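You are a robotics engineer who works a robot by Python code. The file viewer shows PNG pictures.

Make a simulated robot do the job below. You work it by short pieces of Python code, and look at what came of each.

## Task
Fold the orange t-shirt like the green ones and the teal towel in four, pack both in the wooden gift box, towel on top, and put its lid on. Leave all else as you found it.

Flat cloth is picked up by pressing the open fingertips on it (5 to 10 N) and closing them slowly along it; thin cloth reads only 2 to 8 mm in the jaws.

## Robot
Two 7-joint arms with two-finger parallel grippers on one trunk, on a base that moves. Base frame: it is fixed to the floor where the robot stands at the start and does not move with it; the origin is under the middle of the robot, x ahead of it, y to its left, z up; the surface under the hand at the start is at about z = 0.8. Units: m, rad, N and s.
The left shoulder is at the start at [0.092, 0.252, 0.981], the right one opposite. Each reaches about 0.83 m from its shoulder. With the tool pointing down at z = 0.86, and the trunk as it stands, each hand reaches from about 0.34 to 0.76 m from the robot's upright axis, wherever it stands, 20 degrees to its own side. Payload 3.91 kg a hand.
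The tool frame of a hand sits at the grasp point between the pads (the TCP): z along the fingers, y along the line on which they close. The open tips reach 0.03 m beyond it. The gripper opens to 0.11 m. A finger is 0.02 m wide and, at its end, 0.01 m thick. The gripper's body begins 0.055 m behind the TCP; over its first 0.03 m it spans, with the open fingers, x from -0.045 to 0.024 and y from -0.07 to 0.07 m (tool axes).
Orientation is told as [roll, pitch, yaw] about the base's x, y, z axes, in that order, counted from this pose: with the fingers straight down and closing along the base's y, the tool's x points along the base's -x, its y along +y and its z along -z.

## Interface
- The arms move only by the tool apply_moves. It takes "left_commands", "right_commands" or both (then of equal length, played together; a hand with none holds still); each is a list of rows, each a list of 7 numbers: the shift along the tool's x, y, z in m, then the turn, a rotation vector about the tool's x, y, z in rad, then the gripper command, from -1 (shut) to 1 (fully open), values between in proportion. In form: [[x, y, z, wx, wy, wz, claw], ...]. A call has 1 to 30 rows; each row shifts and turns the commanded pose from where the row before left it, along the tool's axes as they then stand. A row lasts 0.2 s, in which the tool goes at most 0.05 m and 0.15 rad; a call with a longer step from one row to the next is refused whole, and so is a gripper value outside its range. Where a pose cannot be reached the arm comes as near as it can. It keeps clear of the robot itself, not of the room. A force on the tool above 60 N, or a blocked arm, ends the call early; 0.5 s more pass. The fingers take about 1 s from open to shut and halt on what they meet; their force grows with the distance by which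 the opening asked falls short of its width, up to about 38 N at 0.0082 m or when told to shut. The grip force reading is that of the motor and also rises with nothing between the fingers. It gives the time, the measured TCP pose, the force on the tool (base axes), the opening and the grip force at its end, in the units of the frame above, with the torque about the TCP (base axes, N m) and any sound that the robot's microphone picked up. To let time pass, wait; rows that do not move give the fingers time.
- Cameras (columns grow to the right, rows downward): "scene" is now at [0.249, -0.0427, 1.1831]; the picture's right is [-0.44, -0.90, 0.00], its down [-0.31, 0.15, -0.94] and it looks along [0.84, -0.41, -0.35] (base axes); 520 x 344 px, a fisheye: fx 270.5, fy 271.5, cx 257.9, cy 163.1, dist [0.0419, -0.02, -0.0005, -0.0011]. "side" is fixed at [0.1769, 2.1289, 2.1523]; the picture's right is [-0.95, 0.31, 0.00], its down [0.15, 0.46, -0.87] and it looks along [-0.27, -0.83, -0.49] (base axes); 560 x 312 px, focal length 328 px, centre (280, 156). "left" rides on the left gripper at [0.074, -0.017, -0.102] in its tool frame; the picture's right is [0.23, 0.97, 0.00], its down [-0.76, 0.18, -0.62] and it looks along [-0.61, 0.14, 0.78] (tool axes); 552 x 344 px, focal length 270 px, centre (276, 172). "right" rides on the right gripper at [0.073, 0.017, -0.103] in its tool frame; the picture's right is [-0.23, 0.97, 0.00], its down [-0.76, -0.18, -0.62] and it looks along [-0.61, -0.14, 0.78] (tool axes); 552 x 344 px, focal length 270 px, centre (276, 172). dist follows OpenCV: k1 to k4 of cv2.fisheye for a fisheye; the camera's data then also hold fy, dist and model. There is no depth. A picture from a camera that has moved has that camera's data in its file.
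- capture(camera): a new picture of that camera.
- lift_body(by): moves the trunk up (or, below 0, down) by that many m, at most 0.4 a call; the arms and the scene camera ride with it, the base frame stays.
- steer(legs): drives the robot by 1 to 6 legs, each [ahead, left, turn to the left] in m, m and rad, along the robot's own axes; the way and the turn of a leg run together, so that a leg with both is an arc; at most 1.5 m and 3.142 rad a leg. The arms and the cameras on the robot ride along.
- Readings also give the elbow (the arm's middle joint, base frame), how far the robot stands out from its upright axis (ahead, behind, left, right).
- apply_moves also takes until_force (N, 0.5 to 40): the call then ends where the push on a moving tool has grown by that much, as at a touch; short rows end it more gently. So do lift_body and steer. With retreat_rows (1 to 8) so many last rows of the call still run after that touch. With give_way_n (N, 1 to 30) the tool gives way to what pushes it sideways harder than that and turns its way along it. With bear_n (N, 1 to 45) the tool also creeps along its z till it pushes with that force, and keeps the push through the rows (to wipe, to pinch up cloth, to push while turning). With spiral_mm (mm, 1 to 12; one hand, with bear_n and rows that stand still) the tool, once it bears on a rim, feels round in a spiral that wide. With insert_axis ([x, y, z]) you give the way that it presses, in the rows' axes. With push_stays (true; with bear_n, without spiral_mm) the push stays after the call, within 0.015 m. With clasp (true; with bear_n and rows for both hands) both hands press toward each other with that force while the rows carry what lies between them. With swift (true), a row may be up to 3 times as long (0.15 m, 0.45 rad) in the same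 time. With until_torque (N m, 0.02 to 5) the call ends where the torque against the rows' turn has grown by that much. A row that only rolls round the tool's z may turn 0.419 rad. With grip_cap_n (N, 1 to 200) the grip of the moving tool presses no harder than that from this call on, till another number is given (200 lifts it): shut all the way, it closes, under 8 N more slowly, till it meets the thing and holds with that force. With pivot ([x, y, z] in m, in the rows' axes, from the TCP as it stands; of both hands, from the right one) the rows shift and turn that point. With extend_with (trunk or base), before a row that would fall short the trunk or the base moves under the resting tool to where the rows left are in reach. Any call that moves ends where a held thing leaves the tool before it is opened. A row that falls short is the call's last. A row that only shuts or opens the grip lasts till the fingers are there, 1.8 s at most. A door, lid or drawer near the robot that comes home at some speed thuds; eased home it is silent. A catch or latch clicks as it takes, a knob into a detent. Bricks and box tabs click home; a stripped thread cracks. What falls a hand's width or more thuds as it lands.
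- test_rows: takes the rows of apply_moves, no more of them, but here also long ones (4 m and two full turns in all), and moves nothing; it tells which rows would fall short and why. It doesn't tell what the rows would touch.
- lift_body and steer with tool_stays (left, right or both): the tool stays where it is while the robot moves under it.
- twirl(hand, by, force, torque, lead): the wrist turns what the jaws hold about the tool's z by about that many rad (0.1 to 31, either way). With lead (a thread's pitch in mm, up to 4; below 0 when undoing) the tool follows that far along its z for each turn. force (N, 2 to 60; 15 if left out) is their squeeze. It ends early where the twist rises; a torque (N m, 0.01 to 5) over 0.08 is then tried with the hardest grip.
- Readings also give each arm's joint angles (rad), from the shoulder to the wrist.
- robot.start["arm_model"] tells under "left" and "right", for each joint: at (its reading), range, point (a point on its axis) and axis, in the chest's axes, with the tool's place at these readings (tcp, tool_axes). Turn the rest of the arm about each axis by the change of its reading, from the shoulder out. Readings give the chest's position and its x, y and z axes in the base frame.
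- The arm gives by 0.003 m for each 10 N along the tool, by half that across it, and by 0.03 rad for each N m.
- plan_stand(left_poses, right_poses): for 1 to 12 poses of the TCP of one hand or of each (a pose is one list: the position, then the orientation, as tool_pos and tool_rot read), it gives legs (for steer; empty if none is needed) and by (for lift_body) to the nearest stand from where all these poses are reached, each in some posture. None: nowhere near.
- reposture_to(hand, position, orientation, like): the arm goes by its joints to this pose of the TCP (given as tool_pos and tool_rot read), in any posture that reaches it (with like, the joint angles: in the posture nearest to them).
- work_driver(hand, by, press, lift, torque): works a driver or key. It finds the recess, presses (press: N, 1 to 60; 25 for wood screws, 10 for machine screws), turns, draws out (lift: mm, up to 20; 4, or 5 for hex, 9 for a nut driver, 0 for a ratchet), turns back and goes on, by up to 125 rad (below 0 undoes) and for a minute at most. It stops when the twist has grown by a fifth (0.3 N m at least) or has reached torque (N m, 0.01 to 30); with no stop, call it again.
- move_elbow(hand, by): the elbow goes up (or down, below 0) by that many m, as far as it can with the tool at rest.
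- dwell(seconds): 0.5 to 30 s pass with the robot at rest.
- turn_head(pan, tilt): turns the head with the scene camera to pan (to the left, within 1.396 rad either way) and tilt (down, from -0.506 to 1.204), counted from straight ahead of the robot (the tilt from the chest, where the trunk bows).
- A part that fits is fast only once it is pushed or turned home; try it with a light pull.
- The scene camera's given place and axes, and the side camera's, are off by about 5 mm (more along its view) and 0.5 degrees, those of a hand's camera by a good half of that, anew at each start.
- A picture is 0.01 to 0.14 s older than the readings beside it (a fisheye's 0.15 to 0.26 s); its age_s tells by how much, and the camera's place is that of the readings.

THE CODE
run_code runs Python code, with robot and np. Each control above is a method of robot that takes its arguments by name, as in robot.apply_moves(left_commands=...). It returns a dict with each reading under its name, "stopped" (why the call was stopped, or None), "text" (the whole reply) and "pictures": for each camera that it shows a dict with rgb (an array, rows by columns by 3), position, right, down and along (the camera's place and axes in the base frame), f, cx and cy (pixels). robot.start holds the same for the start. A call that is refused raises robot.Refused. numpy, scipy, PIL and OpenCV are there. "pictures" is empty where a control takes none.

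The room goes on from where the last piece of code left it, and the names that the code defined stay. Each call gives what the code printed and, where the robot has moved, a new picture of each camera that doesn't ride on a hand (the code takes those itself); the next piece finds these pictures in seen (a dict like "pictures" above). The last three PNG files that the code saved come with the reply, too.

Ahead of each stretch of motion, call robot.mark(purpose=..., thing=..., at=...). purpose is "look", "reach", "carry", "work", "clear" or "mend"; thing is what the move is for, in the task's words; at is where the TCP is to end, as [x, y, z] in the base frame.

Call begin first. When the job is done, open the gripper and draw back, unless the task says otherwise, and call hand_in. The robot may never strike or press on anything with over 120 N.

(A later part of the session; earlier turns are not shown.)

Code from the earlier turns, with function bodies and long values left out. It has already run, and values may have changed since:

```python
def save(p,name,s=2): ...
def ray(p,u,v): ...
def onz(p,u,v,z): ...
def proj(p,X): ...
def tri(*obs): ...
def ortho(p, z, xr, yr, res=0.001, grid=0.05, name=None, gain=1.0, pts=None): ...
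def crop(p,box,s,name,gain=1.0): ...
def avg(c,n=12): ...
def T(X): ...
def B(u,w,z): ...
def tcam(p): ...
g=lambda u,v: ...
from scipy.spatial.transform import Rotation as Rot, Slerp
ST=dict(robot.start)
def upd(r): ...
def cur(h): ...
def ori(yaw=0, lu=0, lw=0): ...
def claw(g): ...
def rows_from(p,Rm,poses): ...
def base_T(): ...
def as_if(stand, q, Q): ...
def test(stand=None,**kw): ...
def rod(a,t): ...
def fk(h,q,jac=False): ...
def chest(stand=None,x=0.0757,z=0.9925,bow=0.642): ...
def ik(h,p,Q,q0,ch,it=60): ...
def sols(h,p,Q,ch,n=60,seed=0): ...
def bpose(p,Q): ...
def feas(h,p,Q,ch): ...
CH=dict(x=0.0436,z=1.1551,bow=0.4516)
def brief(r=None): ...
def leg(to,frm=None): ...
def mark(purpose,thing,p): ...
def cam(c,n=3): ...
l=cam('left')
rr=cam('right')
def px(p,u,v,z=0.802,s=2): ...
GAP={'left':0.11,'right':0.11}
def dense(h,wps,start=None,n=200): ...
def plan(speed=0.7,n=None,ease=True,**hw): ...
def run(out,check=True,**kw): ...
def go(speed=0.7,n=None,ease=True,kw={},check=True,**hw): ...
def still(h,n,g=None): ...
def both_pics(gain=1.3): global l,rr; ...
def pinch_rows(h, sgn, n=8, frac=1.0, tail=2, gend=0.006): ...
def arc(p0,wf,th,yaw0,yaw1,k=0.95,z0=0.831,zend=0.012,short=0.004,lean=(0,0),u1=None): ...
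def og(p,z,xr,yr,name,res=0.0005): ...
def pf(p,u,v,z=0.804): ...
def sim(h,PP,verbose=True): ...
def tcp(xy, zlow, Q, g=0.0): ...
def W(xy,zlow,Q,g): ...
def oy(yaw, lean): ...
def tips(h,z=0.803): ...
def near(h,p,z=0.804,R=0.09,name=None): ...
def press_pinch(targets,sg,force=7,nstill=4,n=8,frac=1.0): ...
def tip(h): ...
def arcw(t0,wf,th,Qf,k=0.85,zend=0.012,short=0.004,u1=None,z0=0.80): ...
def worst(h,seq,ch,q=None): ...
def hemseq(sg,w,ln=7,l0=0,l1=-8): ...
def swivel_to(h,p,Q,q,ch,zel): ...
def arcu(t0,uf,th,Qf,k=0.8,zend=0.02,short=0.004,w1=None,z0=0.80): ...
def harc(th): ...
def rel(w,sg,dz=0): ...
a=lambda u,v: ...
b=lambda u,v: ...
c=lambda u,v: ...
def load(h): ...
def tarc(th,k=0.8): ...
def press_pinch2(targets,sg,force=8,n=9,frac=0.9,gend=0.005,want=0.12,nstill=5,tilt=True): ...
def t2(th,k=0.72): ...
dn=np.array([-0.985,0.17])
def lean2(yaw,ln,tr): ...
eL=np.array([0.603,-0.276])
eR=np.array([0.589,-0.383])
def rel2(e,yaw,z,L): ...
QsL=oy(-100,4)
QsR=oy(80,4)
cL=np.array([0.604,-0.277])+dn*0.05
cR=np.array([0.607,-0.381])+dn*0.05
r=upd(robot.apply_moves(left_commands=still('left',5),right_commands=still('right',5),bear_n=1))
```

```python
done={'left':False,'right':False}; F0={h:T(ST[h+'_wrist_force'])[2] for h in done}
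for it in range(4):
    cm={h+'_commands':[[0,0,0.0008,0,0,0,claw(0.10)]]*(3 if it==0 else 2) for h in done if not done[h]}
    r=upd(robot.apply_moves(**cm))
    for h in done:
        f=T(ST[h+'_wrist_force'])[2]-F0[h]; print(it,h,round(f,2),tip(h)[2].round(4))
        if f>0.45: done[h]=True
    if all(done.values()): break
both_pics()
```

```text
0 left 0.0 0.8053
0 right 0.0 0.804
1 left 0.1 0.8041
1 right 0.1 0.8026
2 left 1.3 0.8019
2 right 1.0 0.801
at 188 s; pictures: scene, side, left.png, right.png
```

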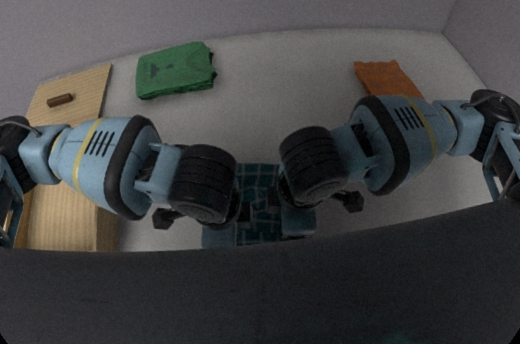

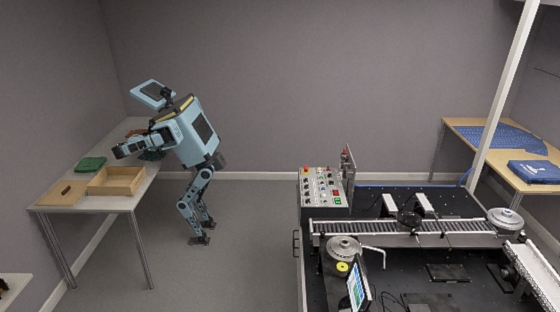

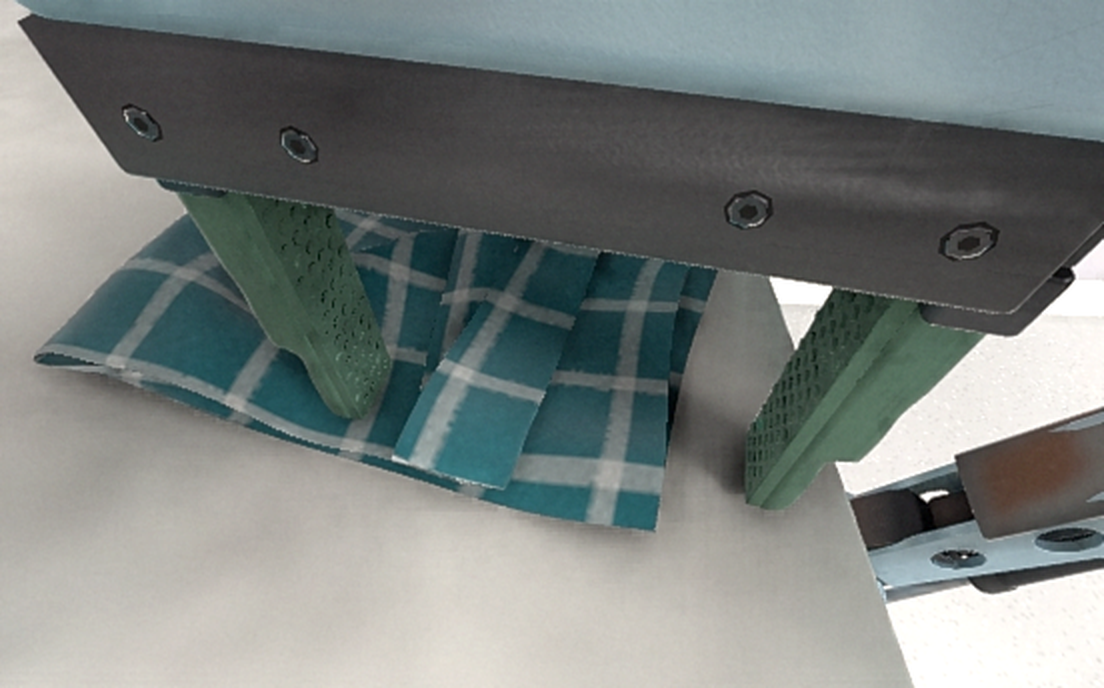

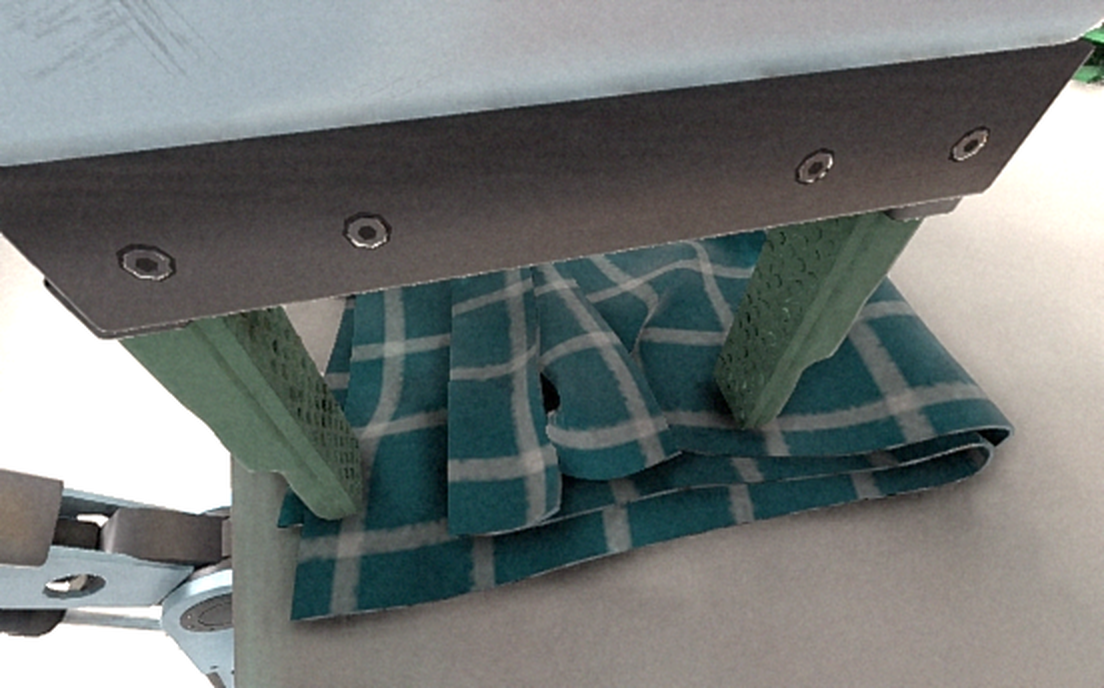

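```python
def stroke(h,Ltot,dz,gend=0.026,n=13,d=dn,up=None):
    p0,Q=cur(h); g0=GAP[h]; ps=[(p0+[0,0,dz],Q,g0)]
    sh=Ltot-(g0-gend)/2
    for i in range(1,n+1):
        f=i/n; ps.append((p0+np.r_[d*sh*f,dz+0.0008*f],Q,g0+(gend-g0)*f))
    e=ps[-1][0]
    ps+=[(e+np.r_[d*-0.002,0.012],Q,gend),(e+np.r_[d*-0.02,0.04],Q,gend+0.004),(e+np.r_[d*-0.05,0.065],Q,gend+0.008),(e+np.r_[d*-0.075,0.078],Q,gend+0.012)]
    return rows_from(p0,Q,ps)
out={'left_commands':stroke('left',0.098,0.0016),'right_commands':stroke('right',0.122,0.0016)}
r=run(out)
if r: both_pics(); og(l,0.805,(0.45,0.75),(-0.45,-0.2),'scene.png',0.0004)
```

```text
left [ 0.569 -0.27   0.913] z [-0.008 -0.067 -0.998] y [ 0.985 -0.175  0.004] gap 0.0378 F [ 0.572 -0.439 -0.1  ] elb [0.641 0.043 1.096] q [ 1.862  0.372 -1.574  2.192  1.401 -1.543  0.152]
right [ 0.549 -0.373  0.911] z [ 0.009  0.064 -0.998] y [-0.984  0.176  0.002] gap 0.0378 F [ 0.157  0.159 -0.1  ] elb [ 0.559 -0.693  1.084] q [ 1.81   0.532 -1.539  2.332  1.368 -1.578  0.312]
base [ 0.241 -0.267 -0.085] t 192.3
   left joints allow a turn about the tool's z of [3.142, -2.967]
   right joints allow a turn about the tool's z of [2.793, -3.316]
at 193 s; pictures: scene, side, left.png, right.png, scene.png
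```

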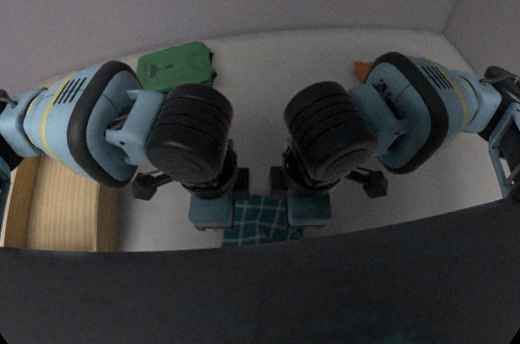

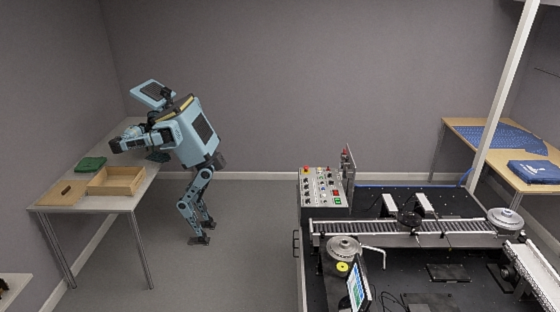

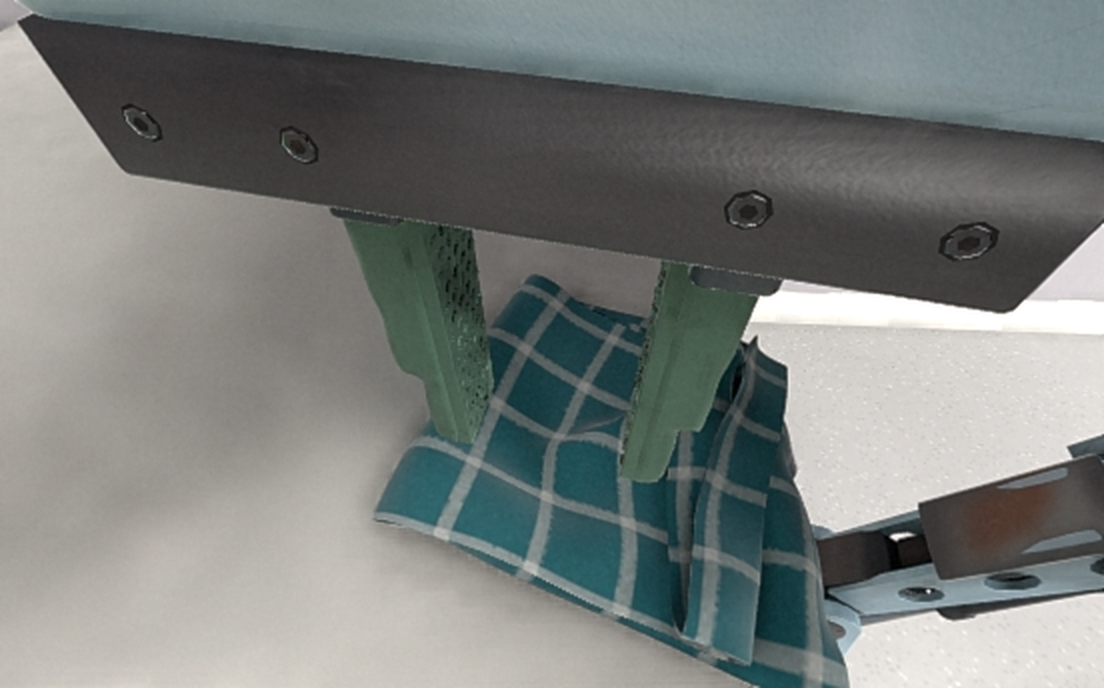

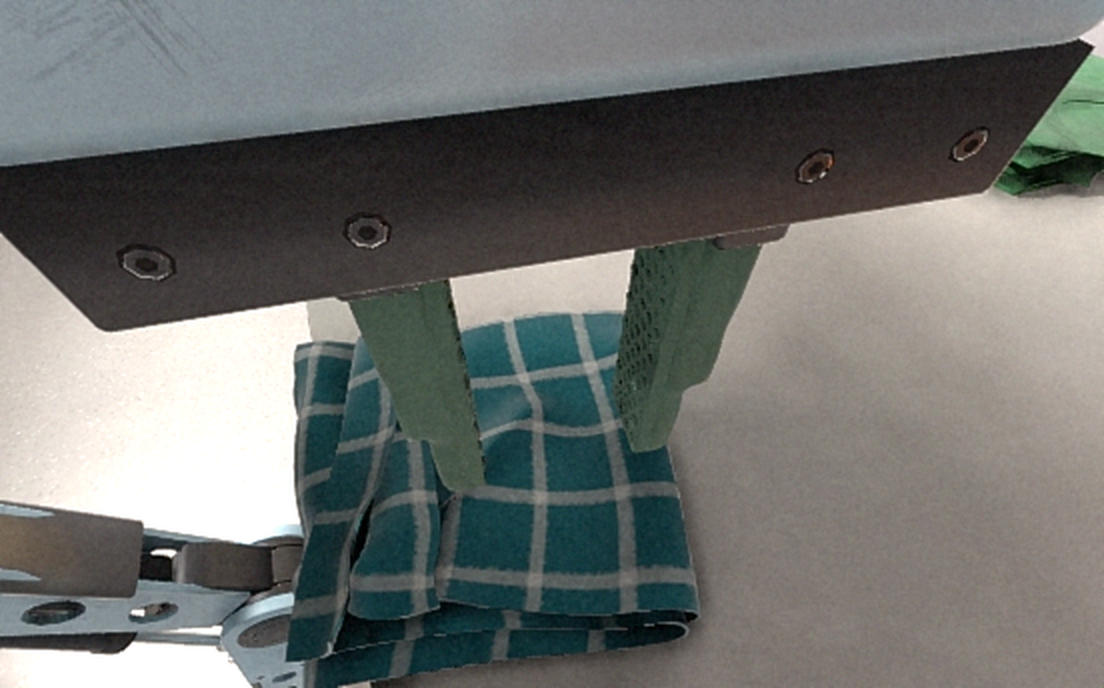

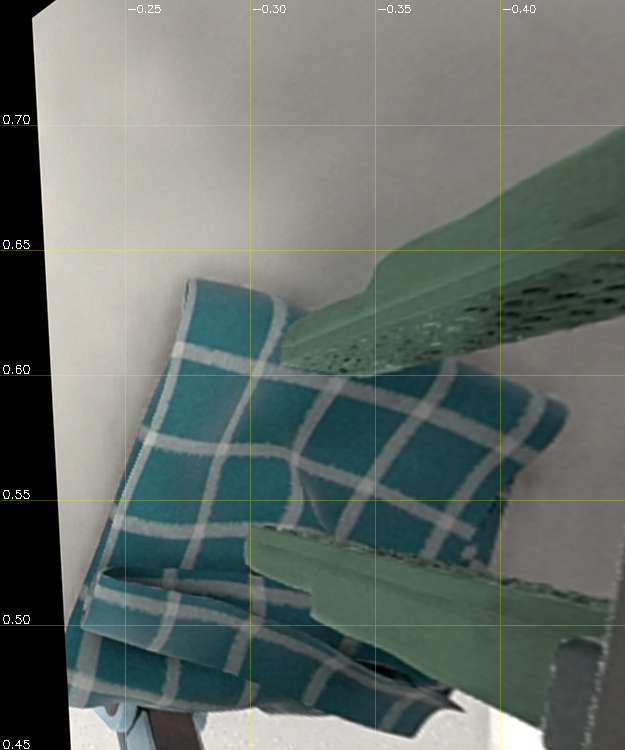

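```python
og(l,0.806,(0.42,0.68),(-0.46,-0.2),'left.png',0.0003); og(rr,0.806,(0.42,0.68),(-0.46,-0.2),'right.png',0.0003)
```

```text
at 193 s; pictures: left.png, right.png
```

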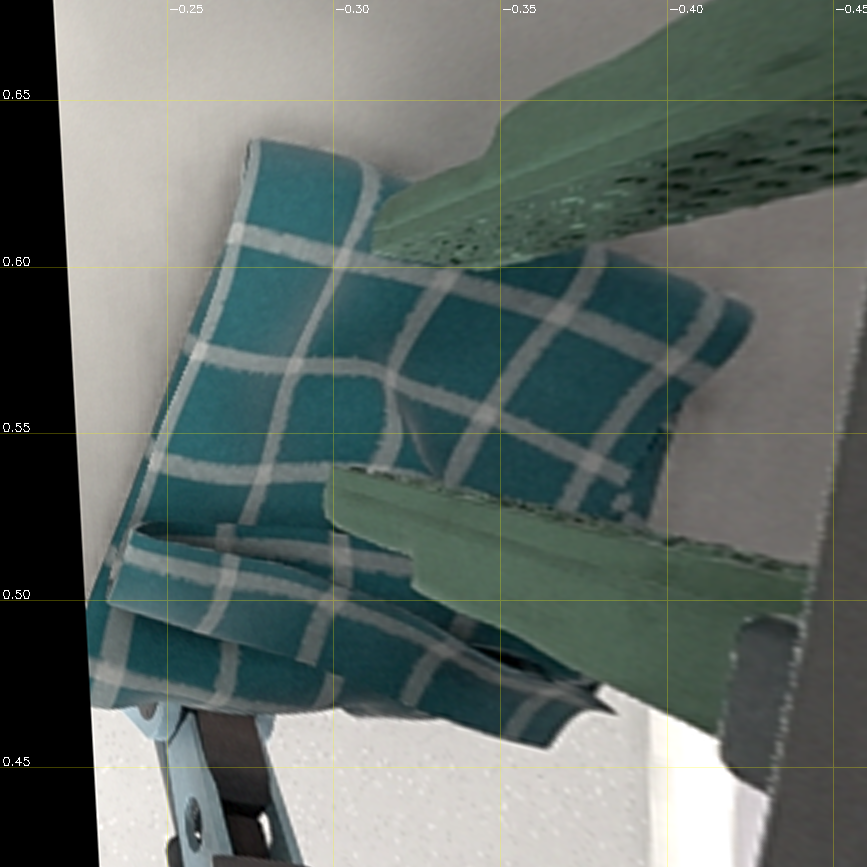

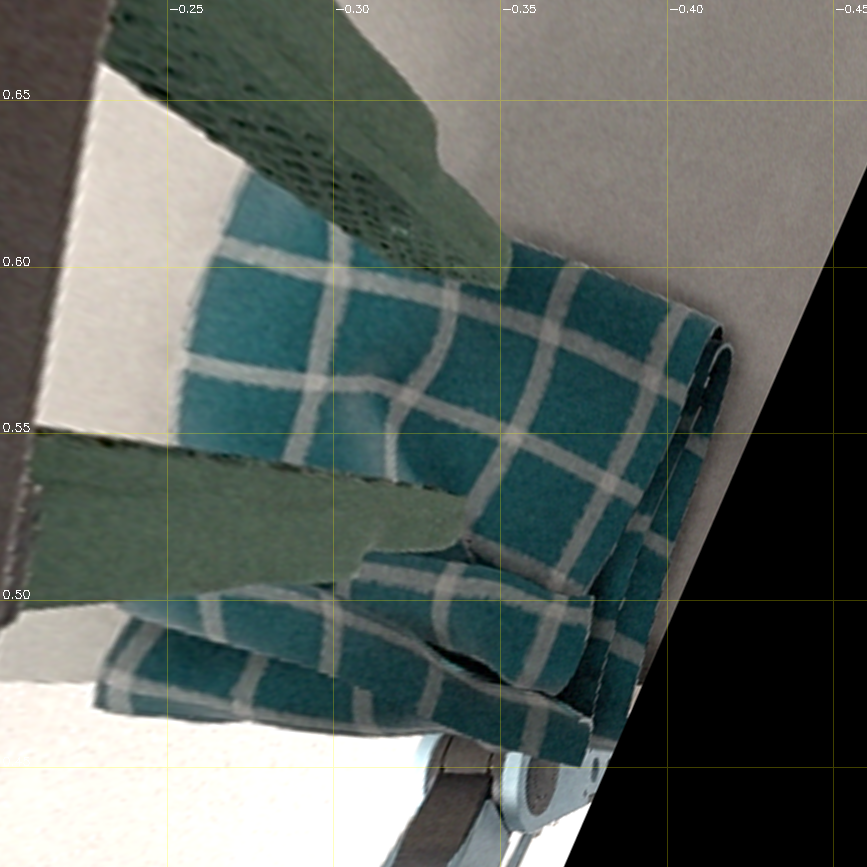

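```python
mark('mend','teal towel, back from the table edge',(0.667,-0.379,0.832))
def tl_(Q,th): return Q@Rot.from_euler('x',th).as_matrix()
QL0=tl_(oy(-106,4),0.03); QR0=tl_(oy(74,4),-0.03); QL1=tl_(oy(-90,4),0.03); QR1=tl_(oy(90,4),-0.03)
a0=np.array([0.543,-0.263]); b0=np.array([0.525,-0.365]); a1=np.array([0.655,-0.275]); b1=a1+Rot.from_euler('z',np.radians(16)).as_matrix()[:2,:2]@(b0-a0); print(b1)
r=go(speed=0.5,left=[W(a0,0.83,QL0,0.008),W(a0,0.806,QL0,0.006)],right=[W(b0,0.83,QR0,0.008),W(b0,0.805,QR0,0.006)])
if r:
    r=upd(robot.apply_moves(left_commands=still('left',5),right_commands=still('right',5),bear_n=4)); brief(r); print(tip('left'),tip('right'))
    both_pics()
```

```text
[ 0.666 -0.378]
left [ 0.544 -0.261  0.837] z [-0.05  -0.058 -0.997] y [ 0.96  -0.277 -0.032] gap 0.0078 F [ 0.002 -0.316  0.2  ] elb [0.63  0.049 1.049] q [ 1.724  0.386 -1.71   2.187  1.227 -1.459  0.061]
right [ 0.525 -0.367  0.836] z [-0.006  0.076 -0.997] y [-0.963  0.268  0.026] gap 0.0076 F [ 0.125  0.254 -0.1  ] elb [ 0.545 -0.689  1.034] q [ 1.648  0.524 -1.669  2.314  1.136 -1.508  0.421]
base [ 0.241 -0.267 -0.085] t 194.6
   left joints allow a turn about the tool's z of [3.142, -3.142]
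   right joints allow a turn about the tool's z of [2.793, -3.665]
left [ 0.544 -0.261  0.832] z [-0.048 -0.059 -0.997] y [ 0.961 -0.277 -0.03 ] gap 0.0057 F [-0.443  0.06   5.4  ] elb [0.629 0.048 1.046] q [ 1.716  0.384 -1.717  2.182  1.213 -1.454  0.059]
right [ 0.525 -0.366  0.831] z [-0.004  0.075 -0.997] y [-0.964  0.266  0.024] gap 0.0057 F [-0.286  0.22   4.   ] elb [ 0.545 -0.688  1.031] q [ 1.639  0.52  -1.676  2.306  1.122 -1.503  0.419]
base [ 0.241 -0.267 -0.085] t 196.3
   left_mean force [0.05, -0.32, 2.14]
   right_mean force [0.02, 0.16, 1.51]
   left joints allow a turn about the tool's z of [3.142, -3.142]
   right joints allow a turn about the tool's z of [2.793, -3.665]
[ 0.542 -0.263  0.802] [ 0.525 -0.363  0.801]
at 196 s; pictures: scene, side, left.png, right.png
```

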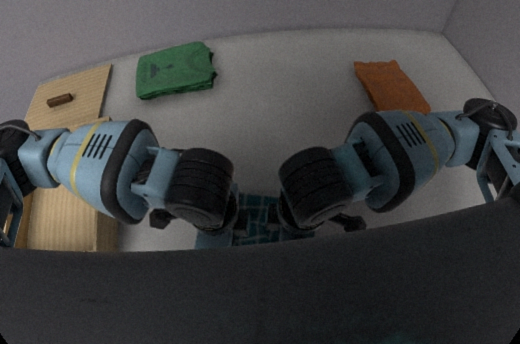

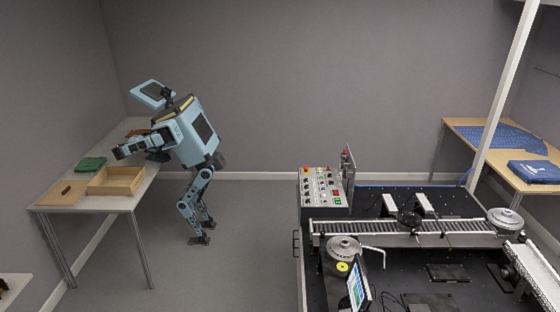

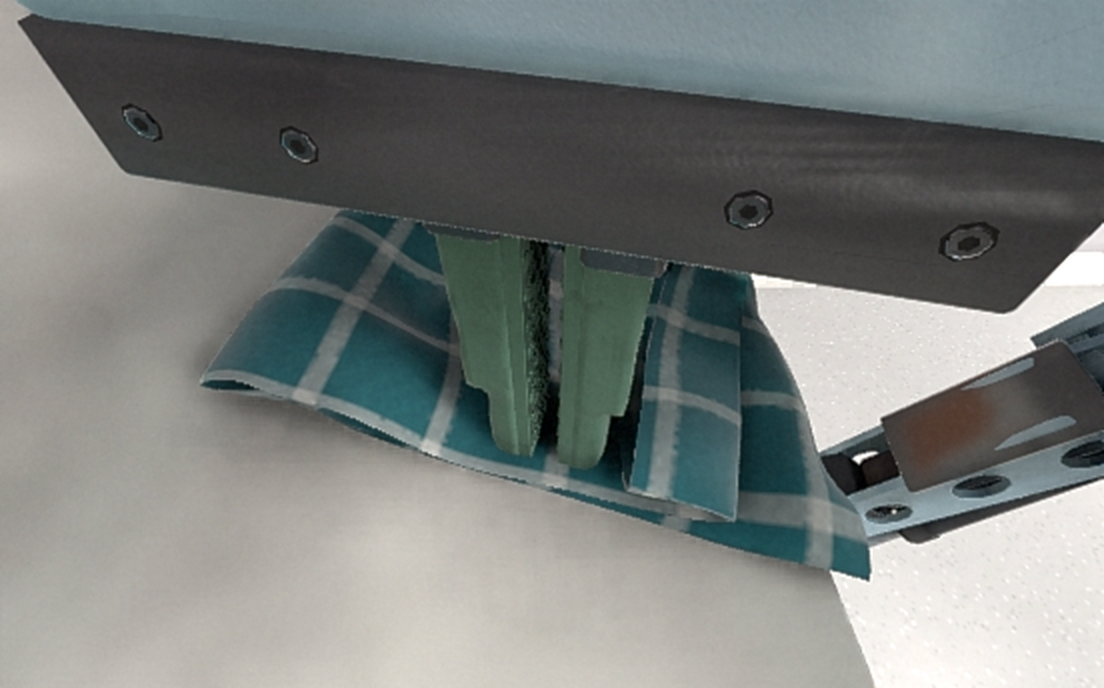

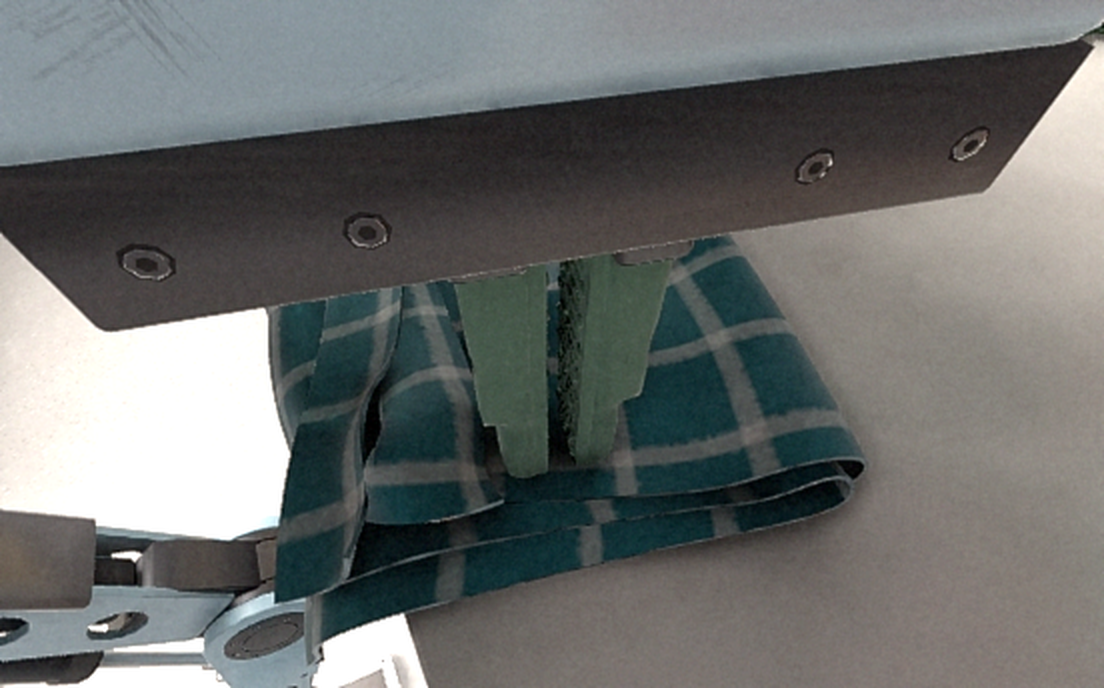

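```python
pl=cur('left')[0]; pr=cur('right')[0]
r=go(n=14,kw=dict(bear_n=4),left=[(np.r_[tcp(a1,0.8,QL1)[:2],pl[2]],QL1,0.006)],right=[(np.r_[tcp(b1,0.8,QR1)[:2],pr[2]],QR1,0.006)])
both_pics(); s2=cam('scene',4); save(np.clip(s2['rgb']*1.8,0,255).astype(np.uint8),'scene.png',2)
```

```text
left [ 0.655 -0.274  0.832] z [-0.03  -0.07  -0.997] y [ 1.    -0.007 -0.03 ] gap 0.0057 F [-0.981  0.089  4.1  ] elb [0.631 0.045 1.053] q [ 1.728  0.375 -1.618  1.84   1.297 -1.428 -0.016]
right [ 0.667 -0.381  0.83 ] z [-0.036  0.074 -0.997] y [-0.999  0.006  0.037] gap 0.0057 F [-1.295 -0.229  4.7  ] elb [ 0.56  -0.679  1.056] q [ 1.724  0.487 -1.597  1.834  1.33  -1.421 -0.288]
base [ 0.241 -0.267 -0.085] t 199.5
   left joints allow a turn about the tool's z of [2.967, -3.316]
   right joints allow a turn about the tool's z of [3.491, -2.618]
at 200 s; pictures: scene, side, left.png, right.png, scene.png
```

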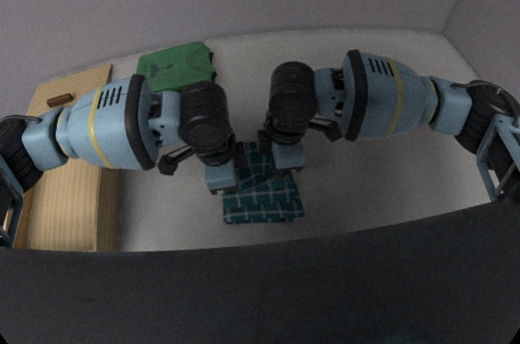

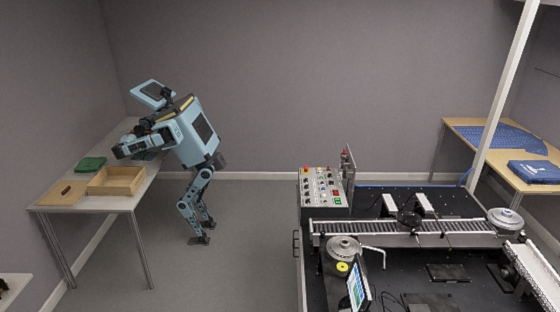

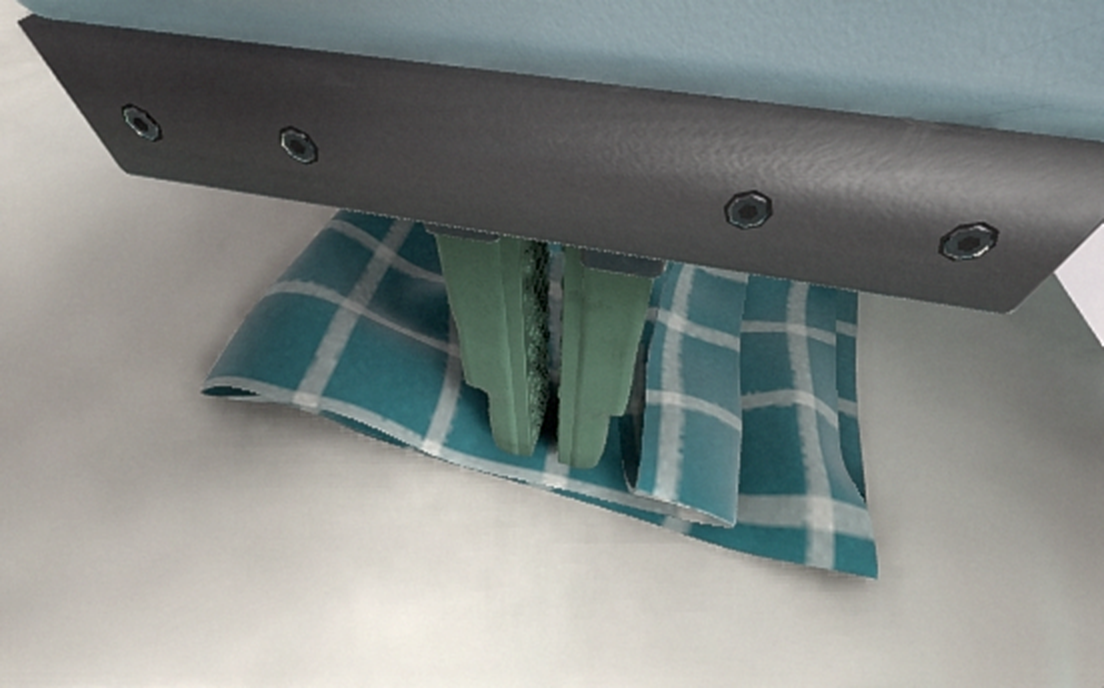

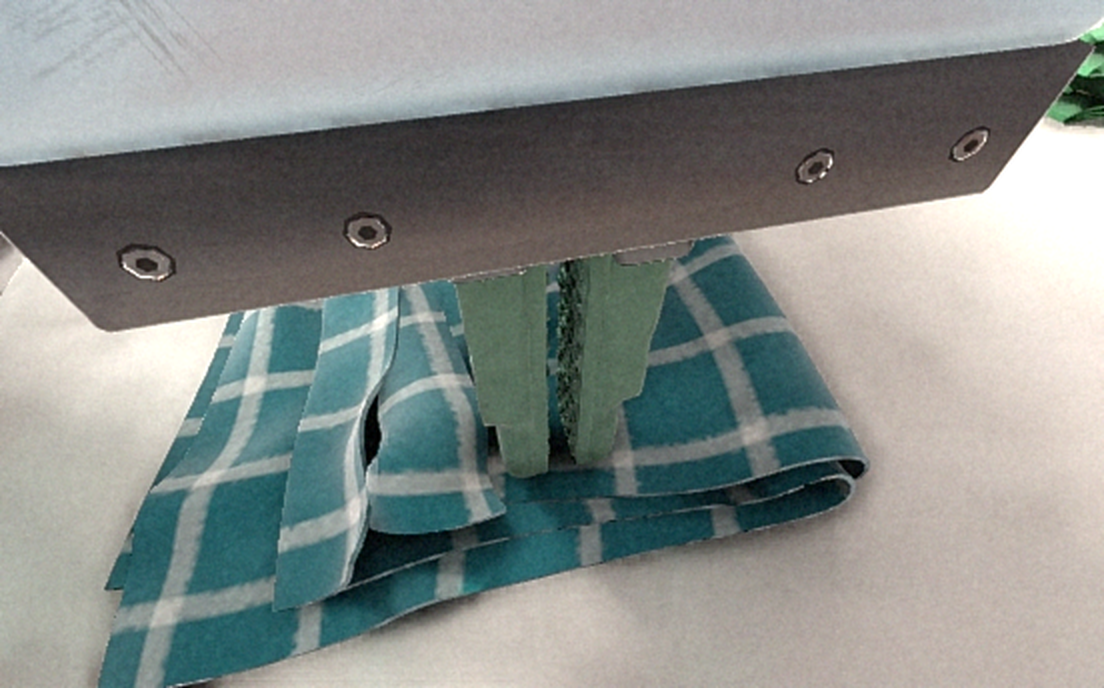

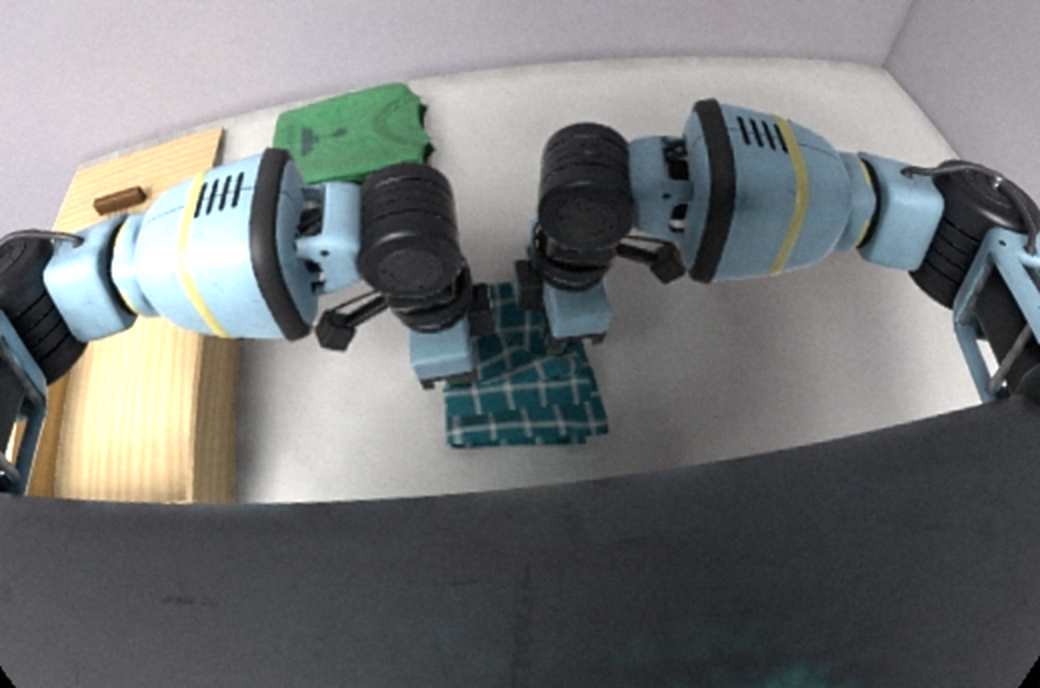

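```python
mark('mend','teal towel, turned-back edge',(0.62,-0.379,0.832))
def spread(h,sfar,g1=0.102,n=16,dth=0.01):
    g0=GAP[h]; dg=(g1-g0)/n
    return [[0,-sfar*dg/2,0,-sfar*dth/n,0,0,claw(g0+dg*i)] for i in range(1,n+1)]+[[0,0,0,0,0,0,claw(g1)]]
r=upd(robot.apply_moves(left_commands=spread('left',1,dth=0.008),right_commands=spread('right',-1,dth=0.014),bear_n=6)); GAP.update(left=0.102,right=0.102); brief(r)
both_pics(); s2=cam('scene',4); save(np.clip(s2['rgb']*1.8,0,255).astype(np.uint8),'scene.png',2)
```

```text
left [ 0.609 -0.274  0.832] z [-0.01  -0.071 -0.997] y [ 1.     0.001 -0.01 ] gap 0.1026 F [1.233 0.103 5.1  ] elb [0.628 0.047 1.044] q [ 1.702  0.38  -1.637  2.     1.222 -1.457  0.15 ]
right [ 0.619 -0.381  0.831] z [-0.009  0.073 -0.997] y [-1.     0.006  0.009] gap 0.1023 F [1.009 0.449 4.1  ] elb [ 0.549 -0.693  1.05 ] q [ 1.698  0.536 -1.616  2.028  1.246 -1.436 -0.14 ]
base [ 0.241 -0.267 -0.085] t 203.3
   left joints allow a turn about the tool's z of [3.142, -3.142]
   right joints allow a turn about the tool's z of [3.491, -2.967]
at 203 s; pictures: scene, side, left.png, right.png, scene.png
```

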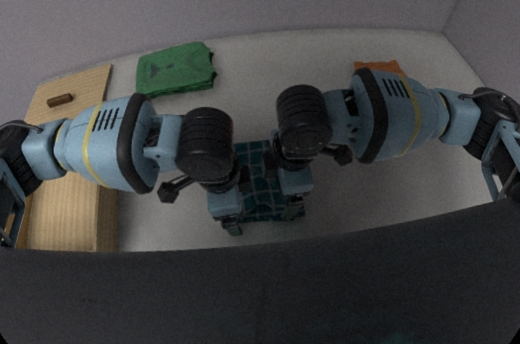

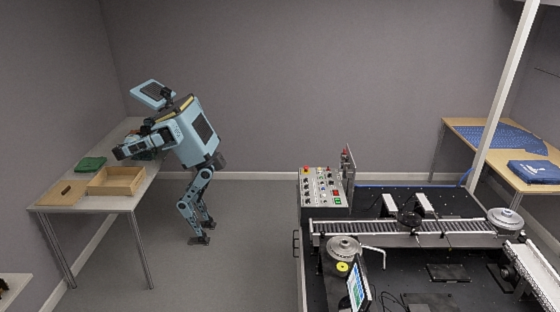

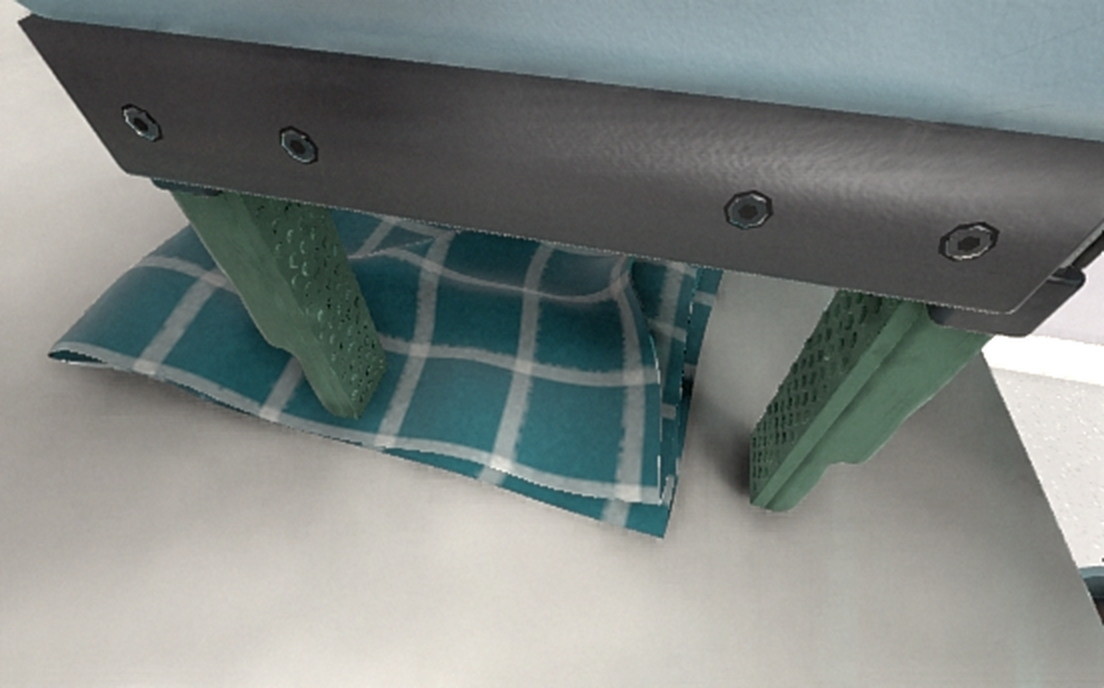

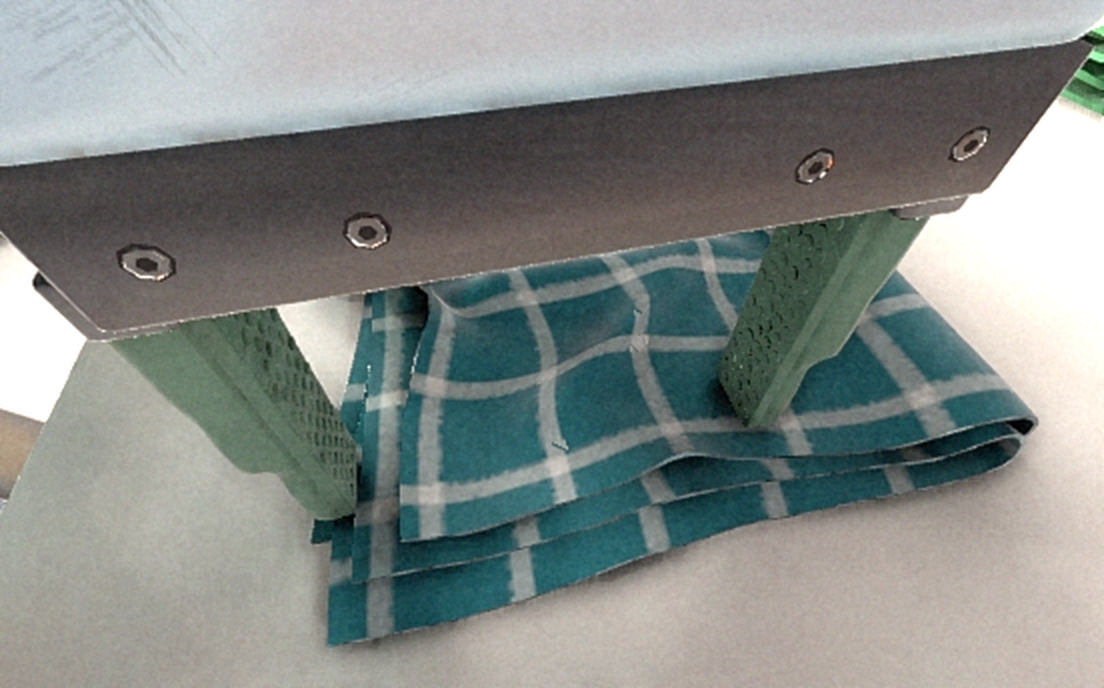

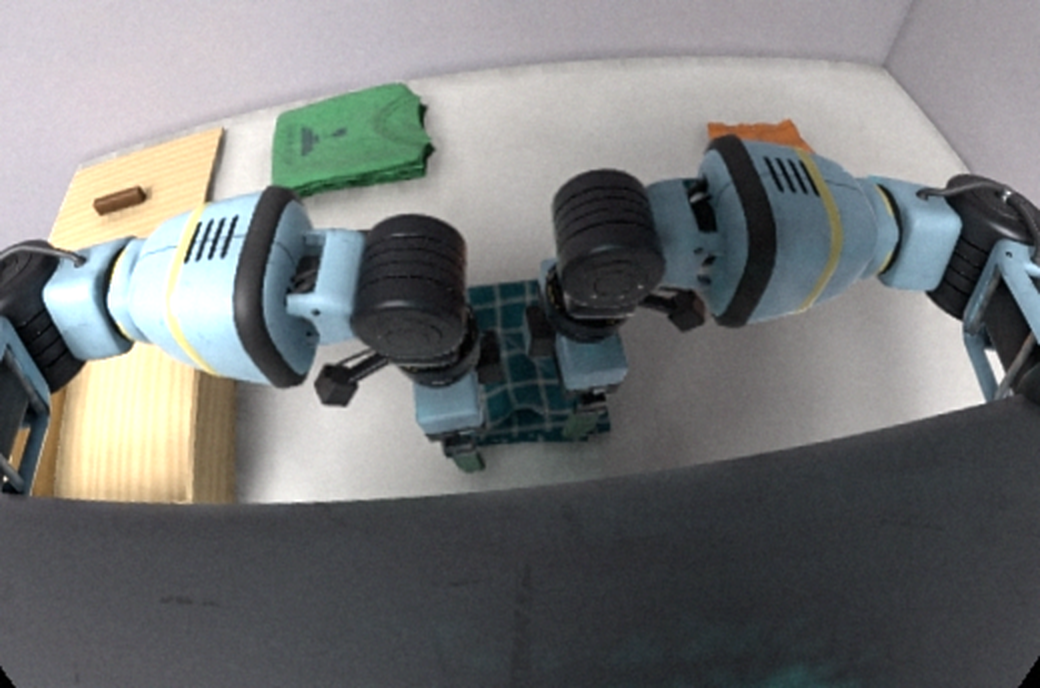

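```python
def Qp(sg,tilt,ln=4,yaw=0):  # sg +1 left; tilt: lean toward +u in deg
    return Rot.from_euler('z',np.radians(yaw)).as_matrix()@Rot.from_euler('y',np.radians(tilt)).as_matrix()@oy(-90*sg,ln)
def pickseq(sg,w): return [W((0.77,w),0.85,Qp(sg,-9),0.045),W((0.77,w),0.80,Qp(sg,-9),0.045),W((0.785,w),0.80,Qp(sg,-17),0.015),W((0.85,w),0.95,Qp(sg,-5),0),W((0.80,w),1.05,Qp(sg,0),0),W((0.72,w+0.08),1.11,Qp(sg,0),0)]
for st in[(0.24,-0.66,-0.08),(0.2,-0.66,-0.08),(0.2,-0.62,-0.15),(0.2,-0.70,0),(0.24,-0.62,-0.2)]:
    ch=chest(st,**CH); a=worst('left',pickseq(1,-0.695),ch); b=worst('right',pickseq(-1,-0.81),ch)
    print(st,'err',a[:,0].max().round(3),b[:,0].max().round(3),'right elbow worst',b[:,2],'j4',b[:,5].min().round(2),a[:,5].min().round(2))
def boxseq(sg,w): return [W((0.62,w),1.11,Qp(sg,0),0),W((0.56,w),1.02,Qp(sg,0),0),W((0.66,w),0.92,Qp(sg,0),0),W((0.76,w),0.825,Qp(sg,0),0)]
for st in[(0.2,0.1,0),(0.17,0.1,0),(0.23,0.1,0)]:
    ch=chest(st,**CH); print(st); print(worst('left',boxseq(1,0.1575),ch))
    print(test(st,left=boxseq(1,0.1575),right=boxseq(-1,0.0425))['text'])
```

```text
(0.24, -0.66, -0.08) err 0.0 0.0 right elbow worst [-1.083 -1.077 -1.083 -1.026 -1.039 -1.012] j4 1.23 1.11
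(0.2, -0.66, -0.08) err 0.0 0.0 right elbow worst [-1.061 -1.055 -1.063 -0.986 -1.006 -0.991] j4 0.95 0.82
(0.2, -0.62, -0.15) err 0.0 0.0 right elbow worst [-1.038 -1.031 -1.04  -0.951 -0.975 -0.973] j4 0.83 0.82
(0.2, -0.7, 0) err 0.0 0.0 right elbow worst [-1.082 -1.076 -1.083 -1.017 -1.033 -1.007] j4 1.05 0.78
(0.24, -0.62, -0.2) err 0.0 0.0 right elbow worst [-1.055 -1.049 -1.056 -0.985 -1.002 -0.989] j4 1.05 1.19
(0.2, 0.1, 0)
[[ 0.     0.451  0.042  1.204  0.385  1.819 -0.055]
 [ 0.     0.469  0.021  1.155  0.445  2.141  0.145]
 [ 0.     0.466  0.04   1.097  0.435  1.836 -0.193]
 [ 0.     0.421  0.093  1.06   0.297  1.34  -0.544]]
every row is in reach
(0.17, 0.1, 0)
[[ 0.     0.445  0.051  1.204  0.367  1.711 -0.153]
 [ 0.     0.469  0.025  1.154  0.444  2.044  0.047]
 [ 0.     0.457  0.051  1.1    0.407  1.716 -0.284]
 [ 0.     0.4    0.114  1.064  0.234  1.169 -0.651]]
every row is in reach
(0.23, 0.1, 0)
[[ 0.     0.455  0.033  1.205  0.395  1.92   0.044]
 [ 0.     0.467  0.018  1.157  0.437  2.231  0.247]
 [ 0.     0.472  0.031  1.094  0.456  1.949 -0.102]
 [ 0.     0.438  0.075  1.056  0.349  1.489 -0.447]]
every row is in reach
at 203 s; pictures: scene, side
```

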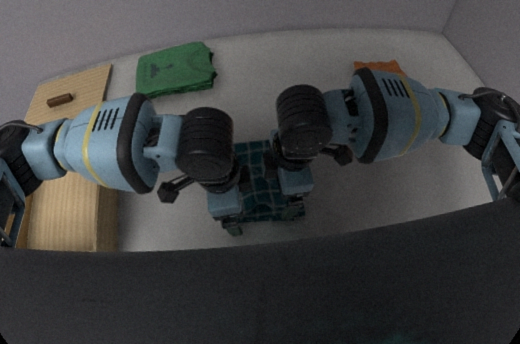

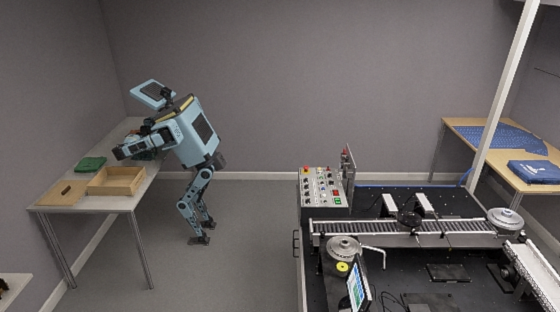

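```python
stand=(0.22,-0.68,base_T()[2])
def rel_pose(st,w): q,Q=as_if(st,w[0],w[1]); return (q,Q,w[2])
mark('clear','teal towel',(0.78,-0.39,0.90))
pl,Ql=cur('left'); pr,Qr=cur('right')
r=go(speed=0.7,left=[(pl+[0.002,0,0.03],Ql,0.10),rel_pose(stand,W((0.765,-0.693),0.875,Qp(1,-9),0.046))],right=[(pr+[0.002,0,0.03],Qr,0.10),rel_pose(stand,W((0.765,-0.812),0.875,Qp(-1,-9),0.046))])
both_pics(); s2=cam('scene',8); og(s2,0.805,(0.5,0.85),(-0.5,-0.15),'g.png',0.0005); TW=(l,rr,s2)
mark('reach','orange t-shirt',(0.765,-0.812,0.90))
r=upd(robot.steer(legs=[leg(stand)])); brief(r); print(ST['stands out'])
both_pics(); near('left',l,0.808,0.12); near('right',rr,0.808,0.12)
```

```text
left [ 0.782 -0.278  0.905] z [ 0.14  -0.073 -0.988] y [ 0.99  -0.004  0.14 ] gap 0.0464 F [ 0.35  -0.409 -0.1  ] elb [0.645 0.024 1.099] q [ 1.864  0.316 -1.524  1.539  1.307 -1.457 -0.269]
right [ 0.782 -0.401  0.906] z [ 0.139  0.069 -0.988] y [-0.99  -0.005 -0.139] gap 0.0464 F [0.062 0.127 0.   ] elb [ 0.576 -0.665  1.097] q [ 1.852  0.438 -1.497  1.573  1.333 -1.443 -0.529]
base [ 0.241 -0.267 -0.085] t 205.6
   left joints allow a turn about the tool's z of [2.618, -3.665]
   right joints allow a turn about the tool's z of [3.84, -2.443]
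left [ 0.761 -0.689  0.905] z [ 0.141 -0.074 -0.987] y [ 0.99  -0.004  0.142] gap 0.0464 F [ 0.57  -0.123 -0.1  ] elb [ 0.625 -0.387  1.099] q [ 1.864  0.316 -1.524  1.541  1.306 -1.457 -0.267]
right [ 0.761 -0.812  0.906] z [ 0.144  0.067 -0.987] y [-0.99  -0.003 -0.144] gap 0.0464 F [-0.004  0.632 -0.2  ] elb [ 0.555 -1.077  1.097] q [ 1.852  0.44  -1.497  1.578  1.326 -1.442 -0.524]
base [ 0.213 -0.679 -0.081] t 209.8
[0.6, 0.29, 0.39, 0.43]
at 210 s; pictures: scene, side, g.png, left.png, right.png
```

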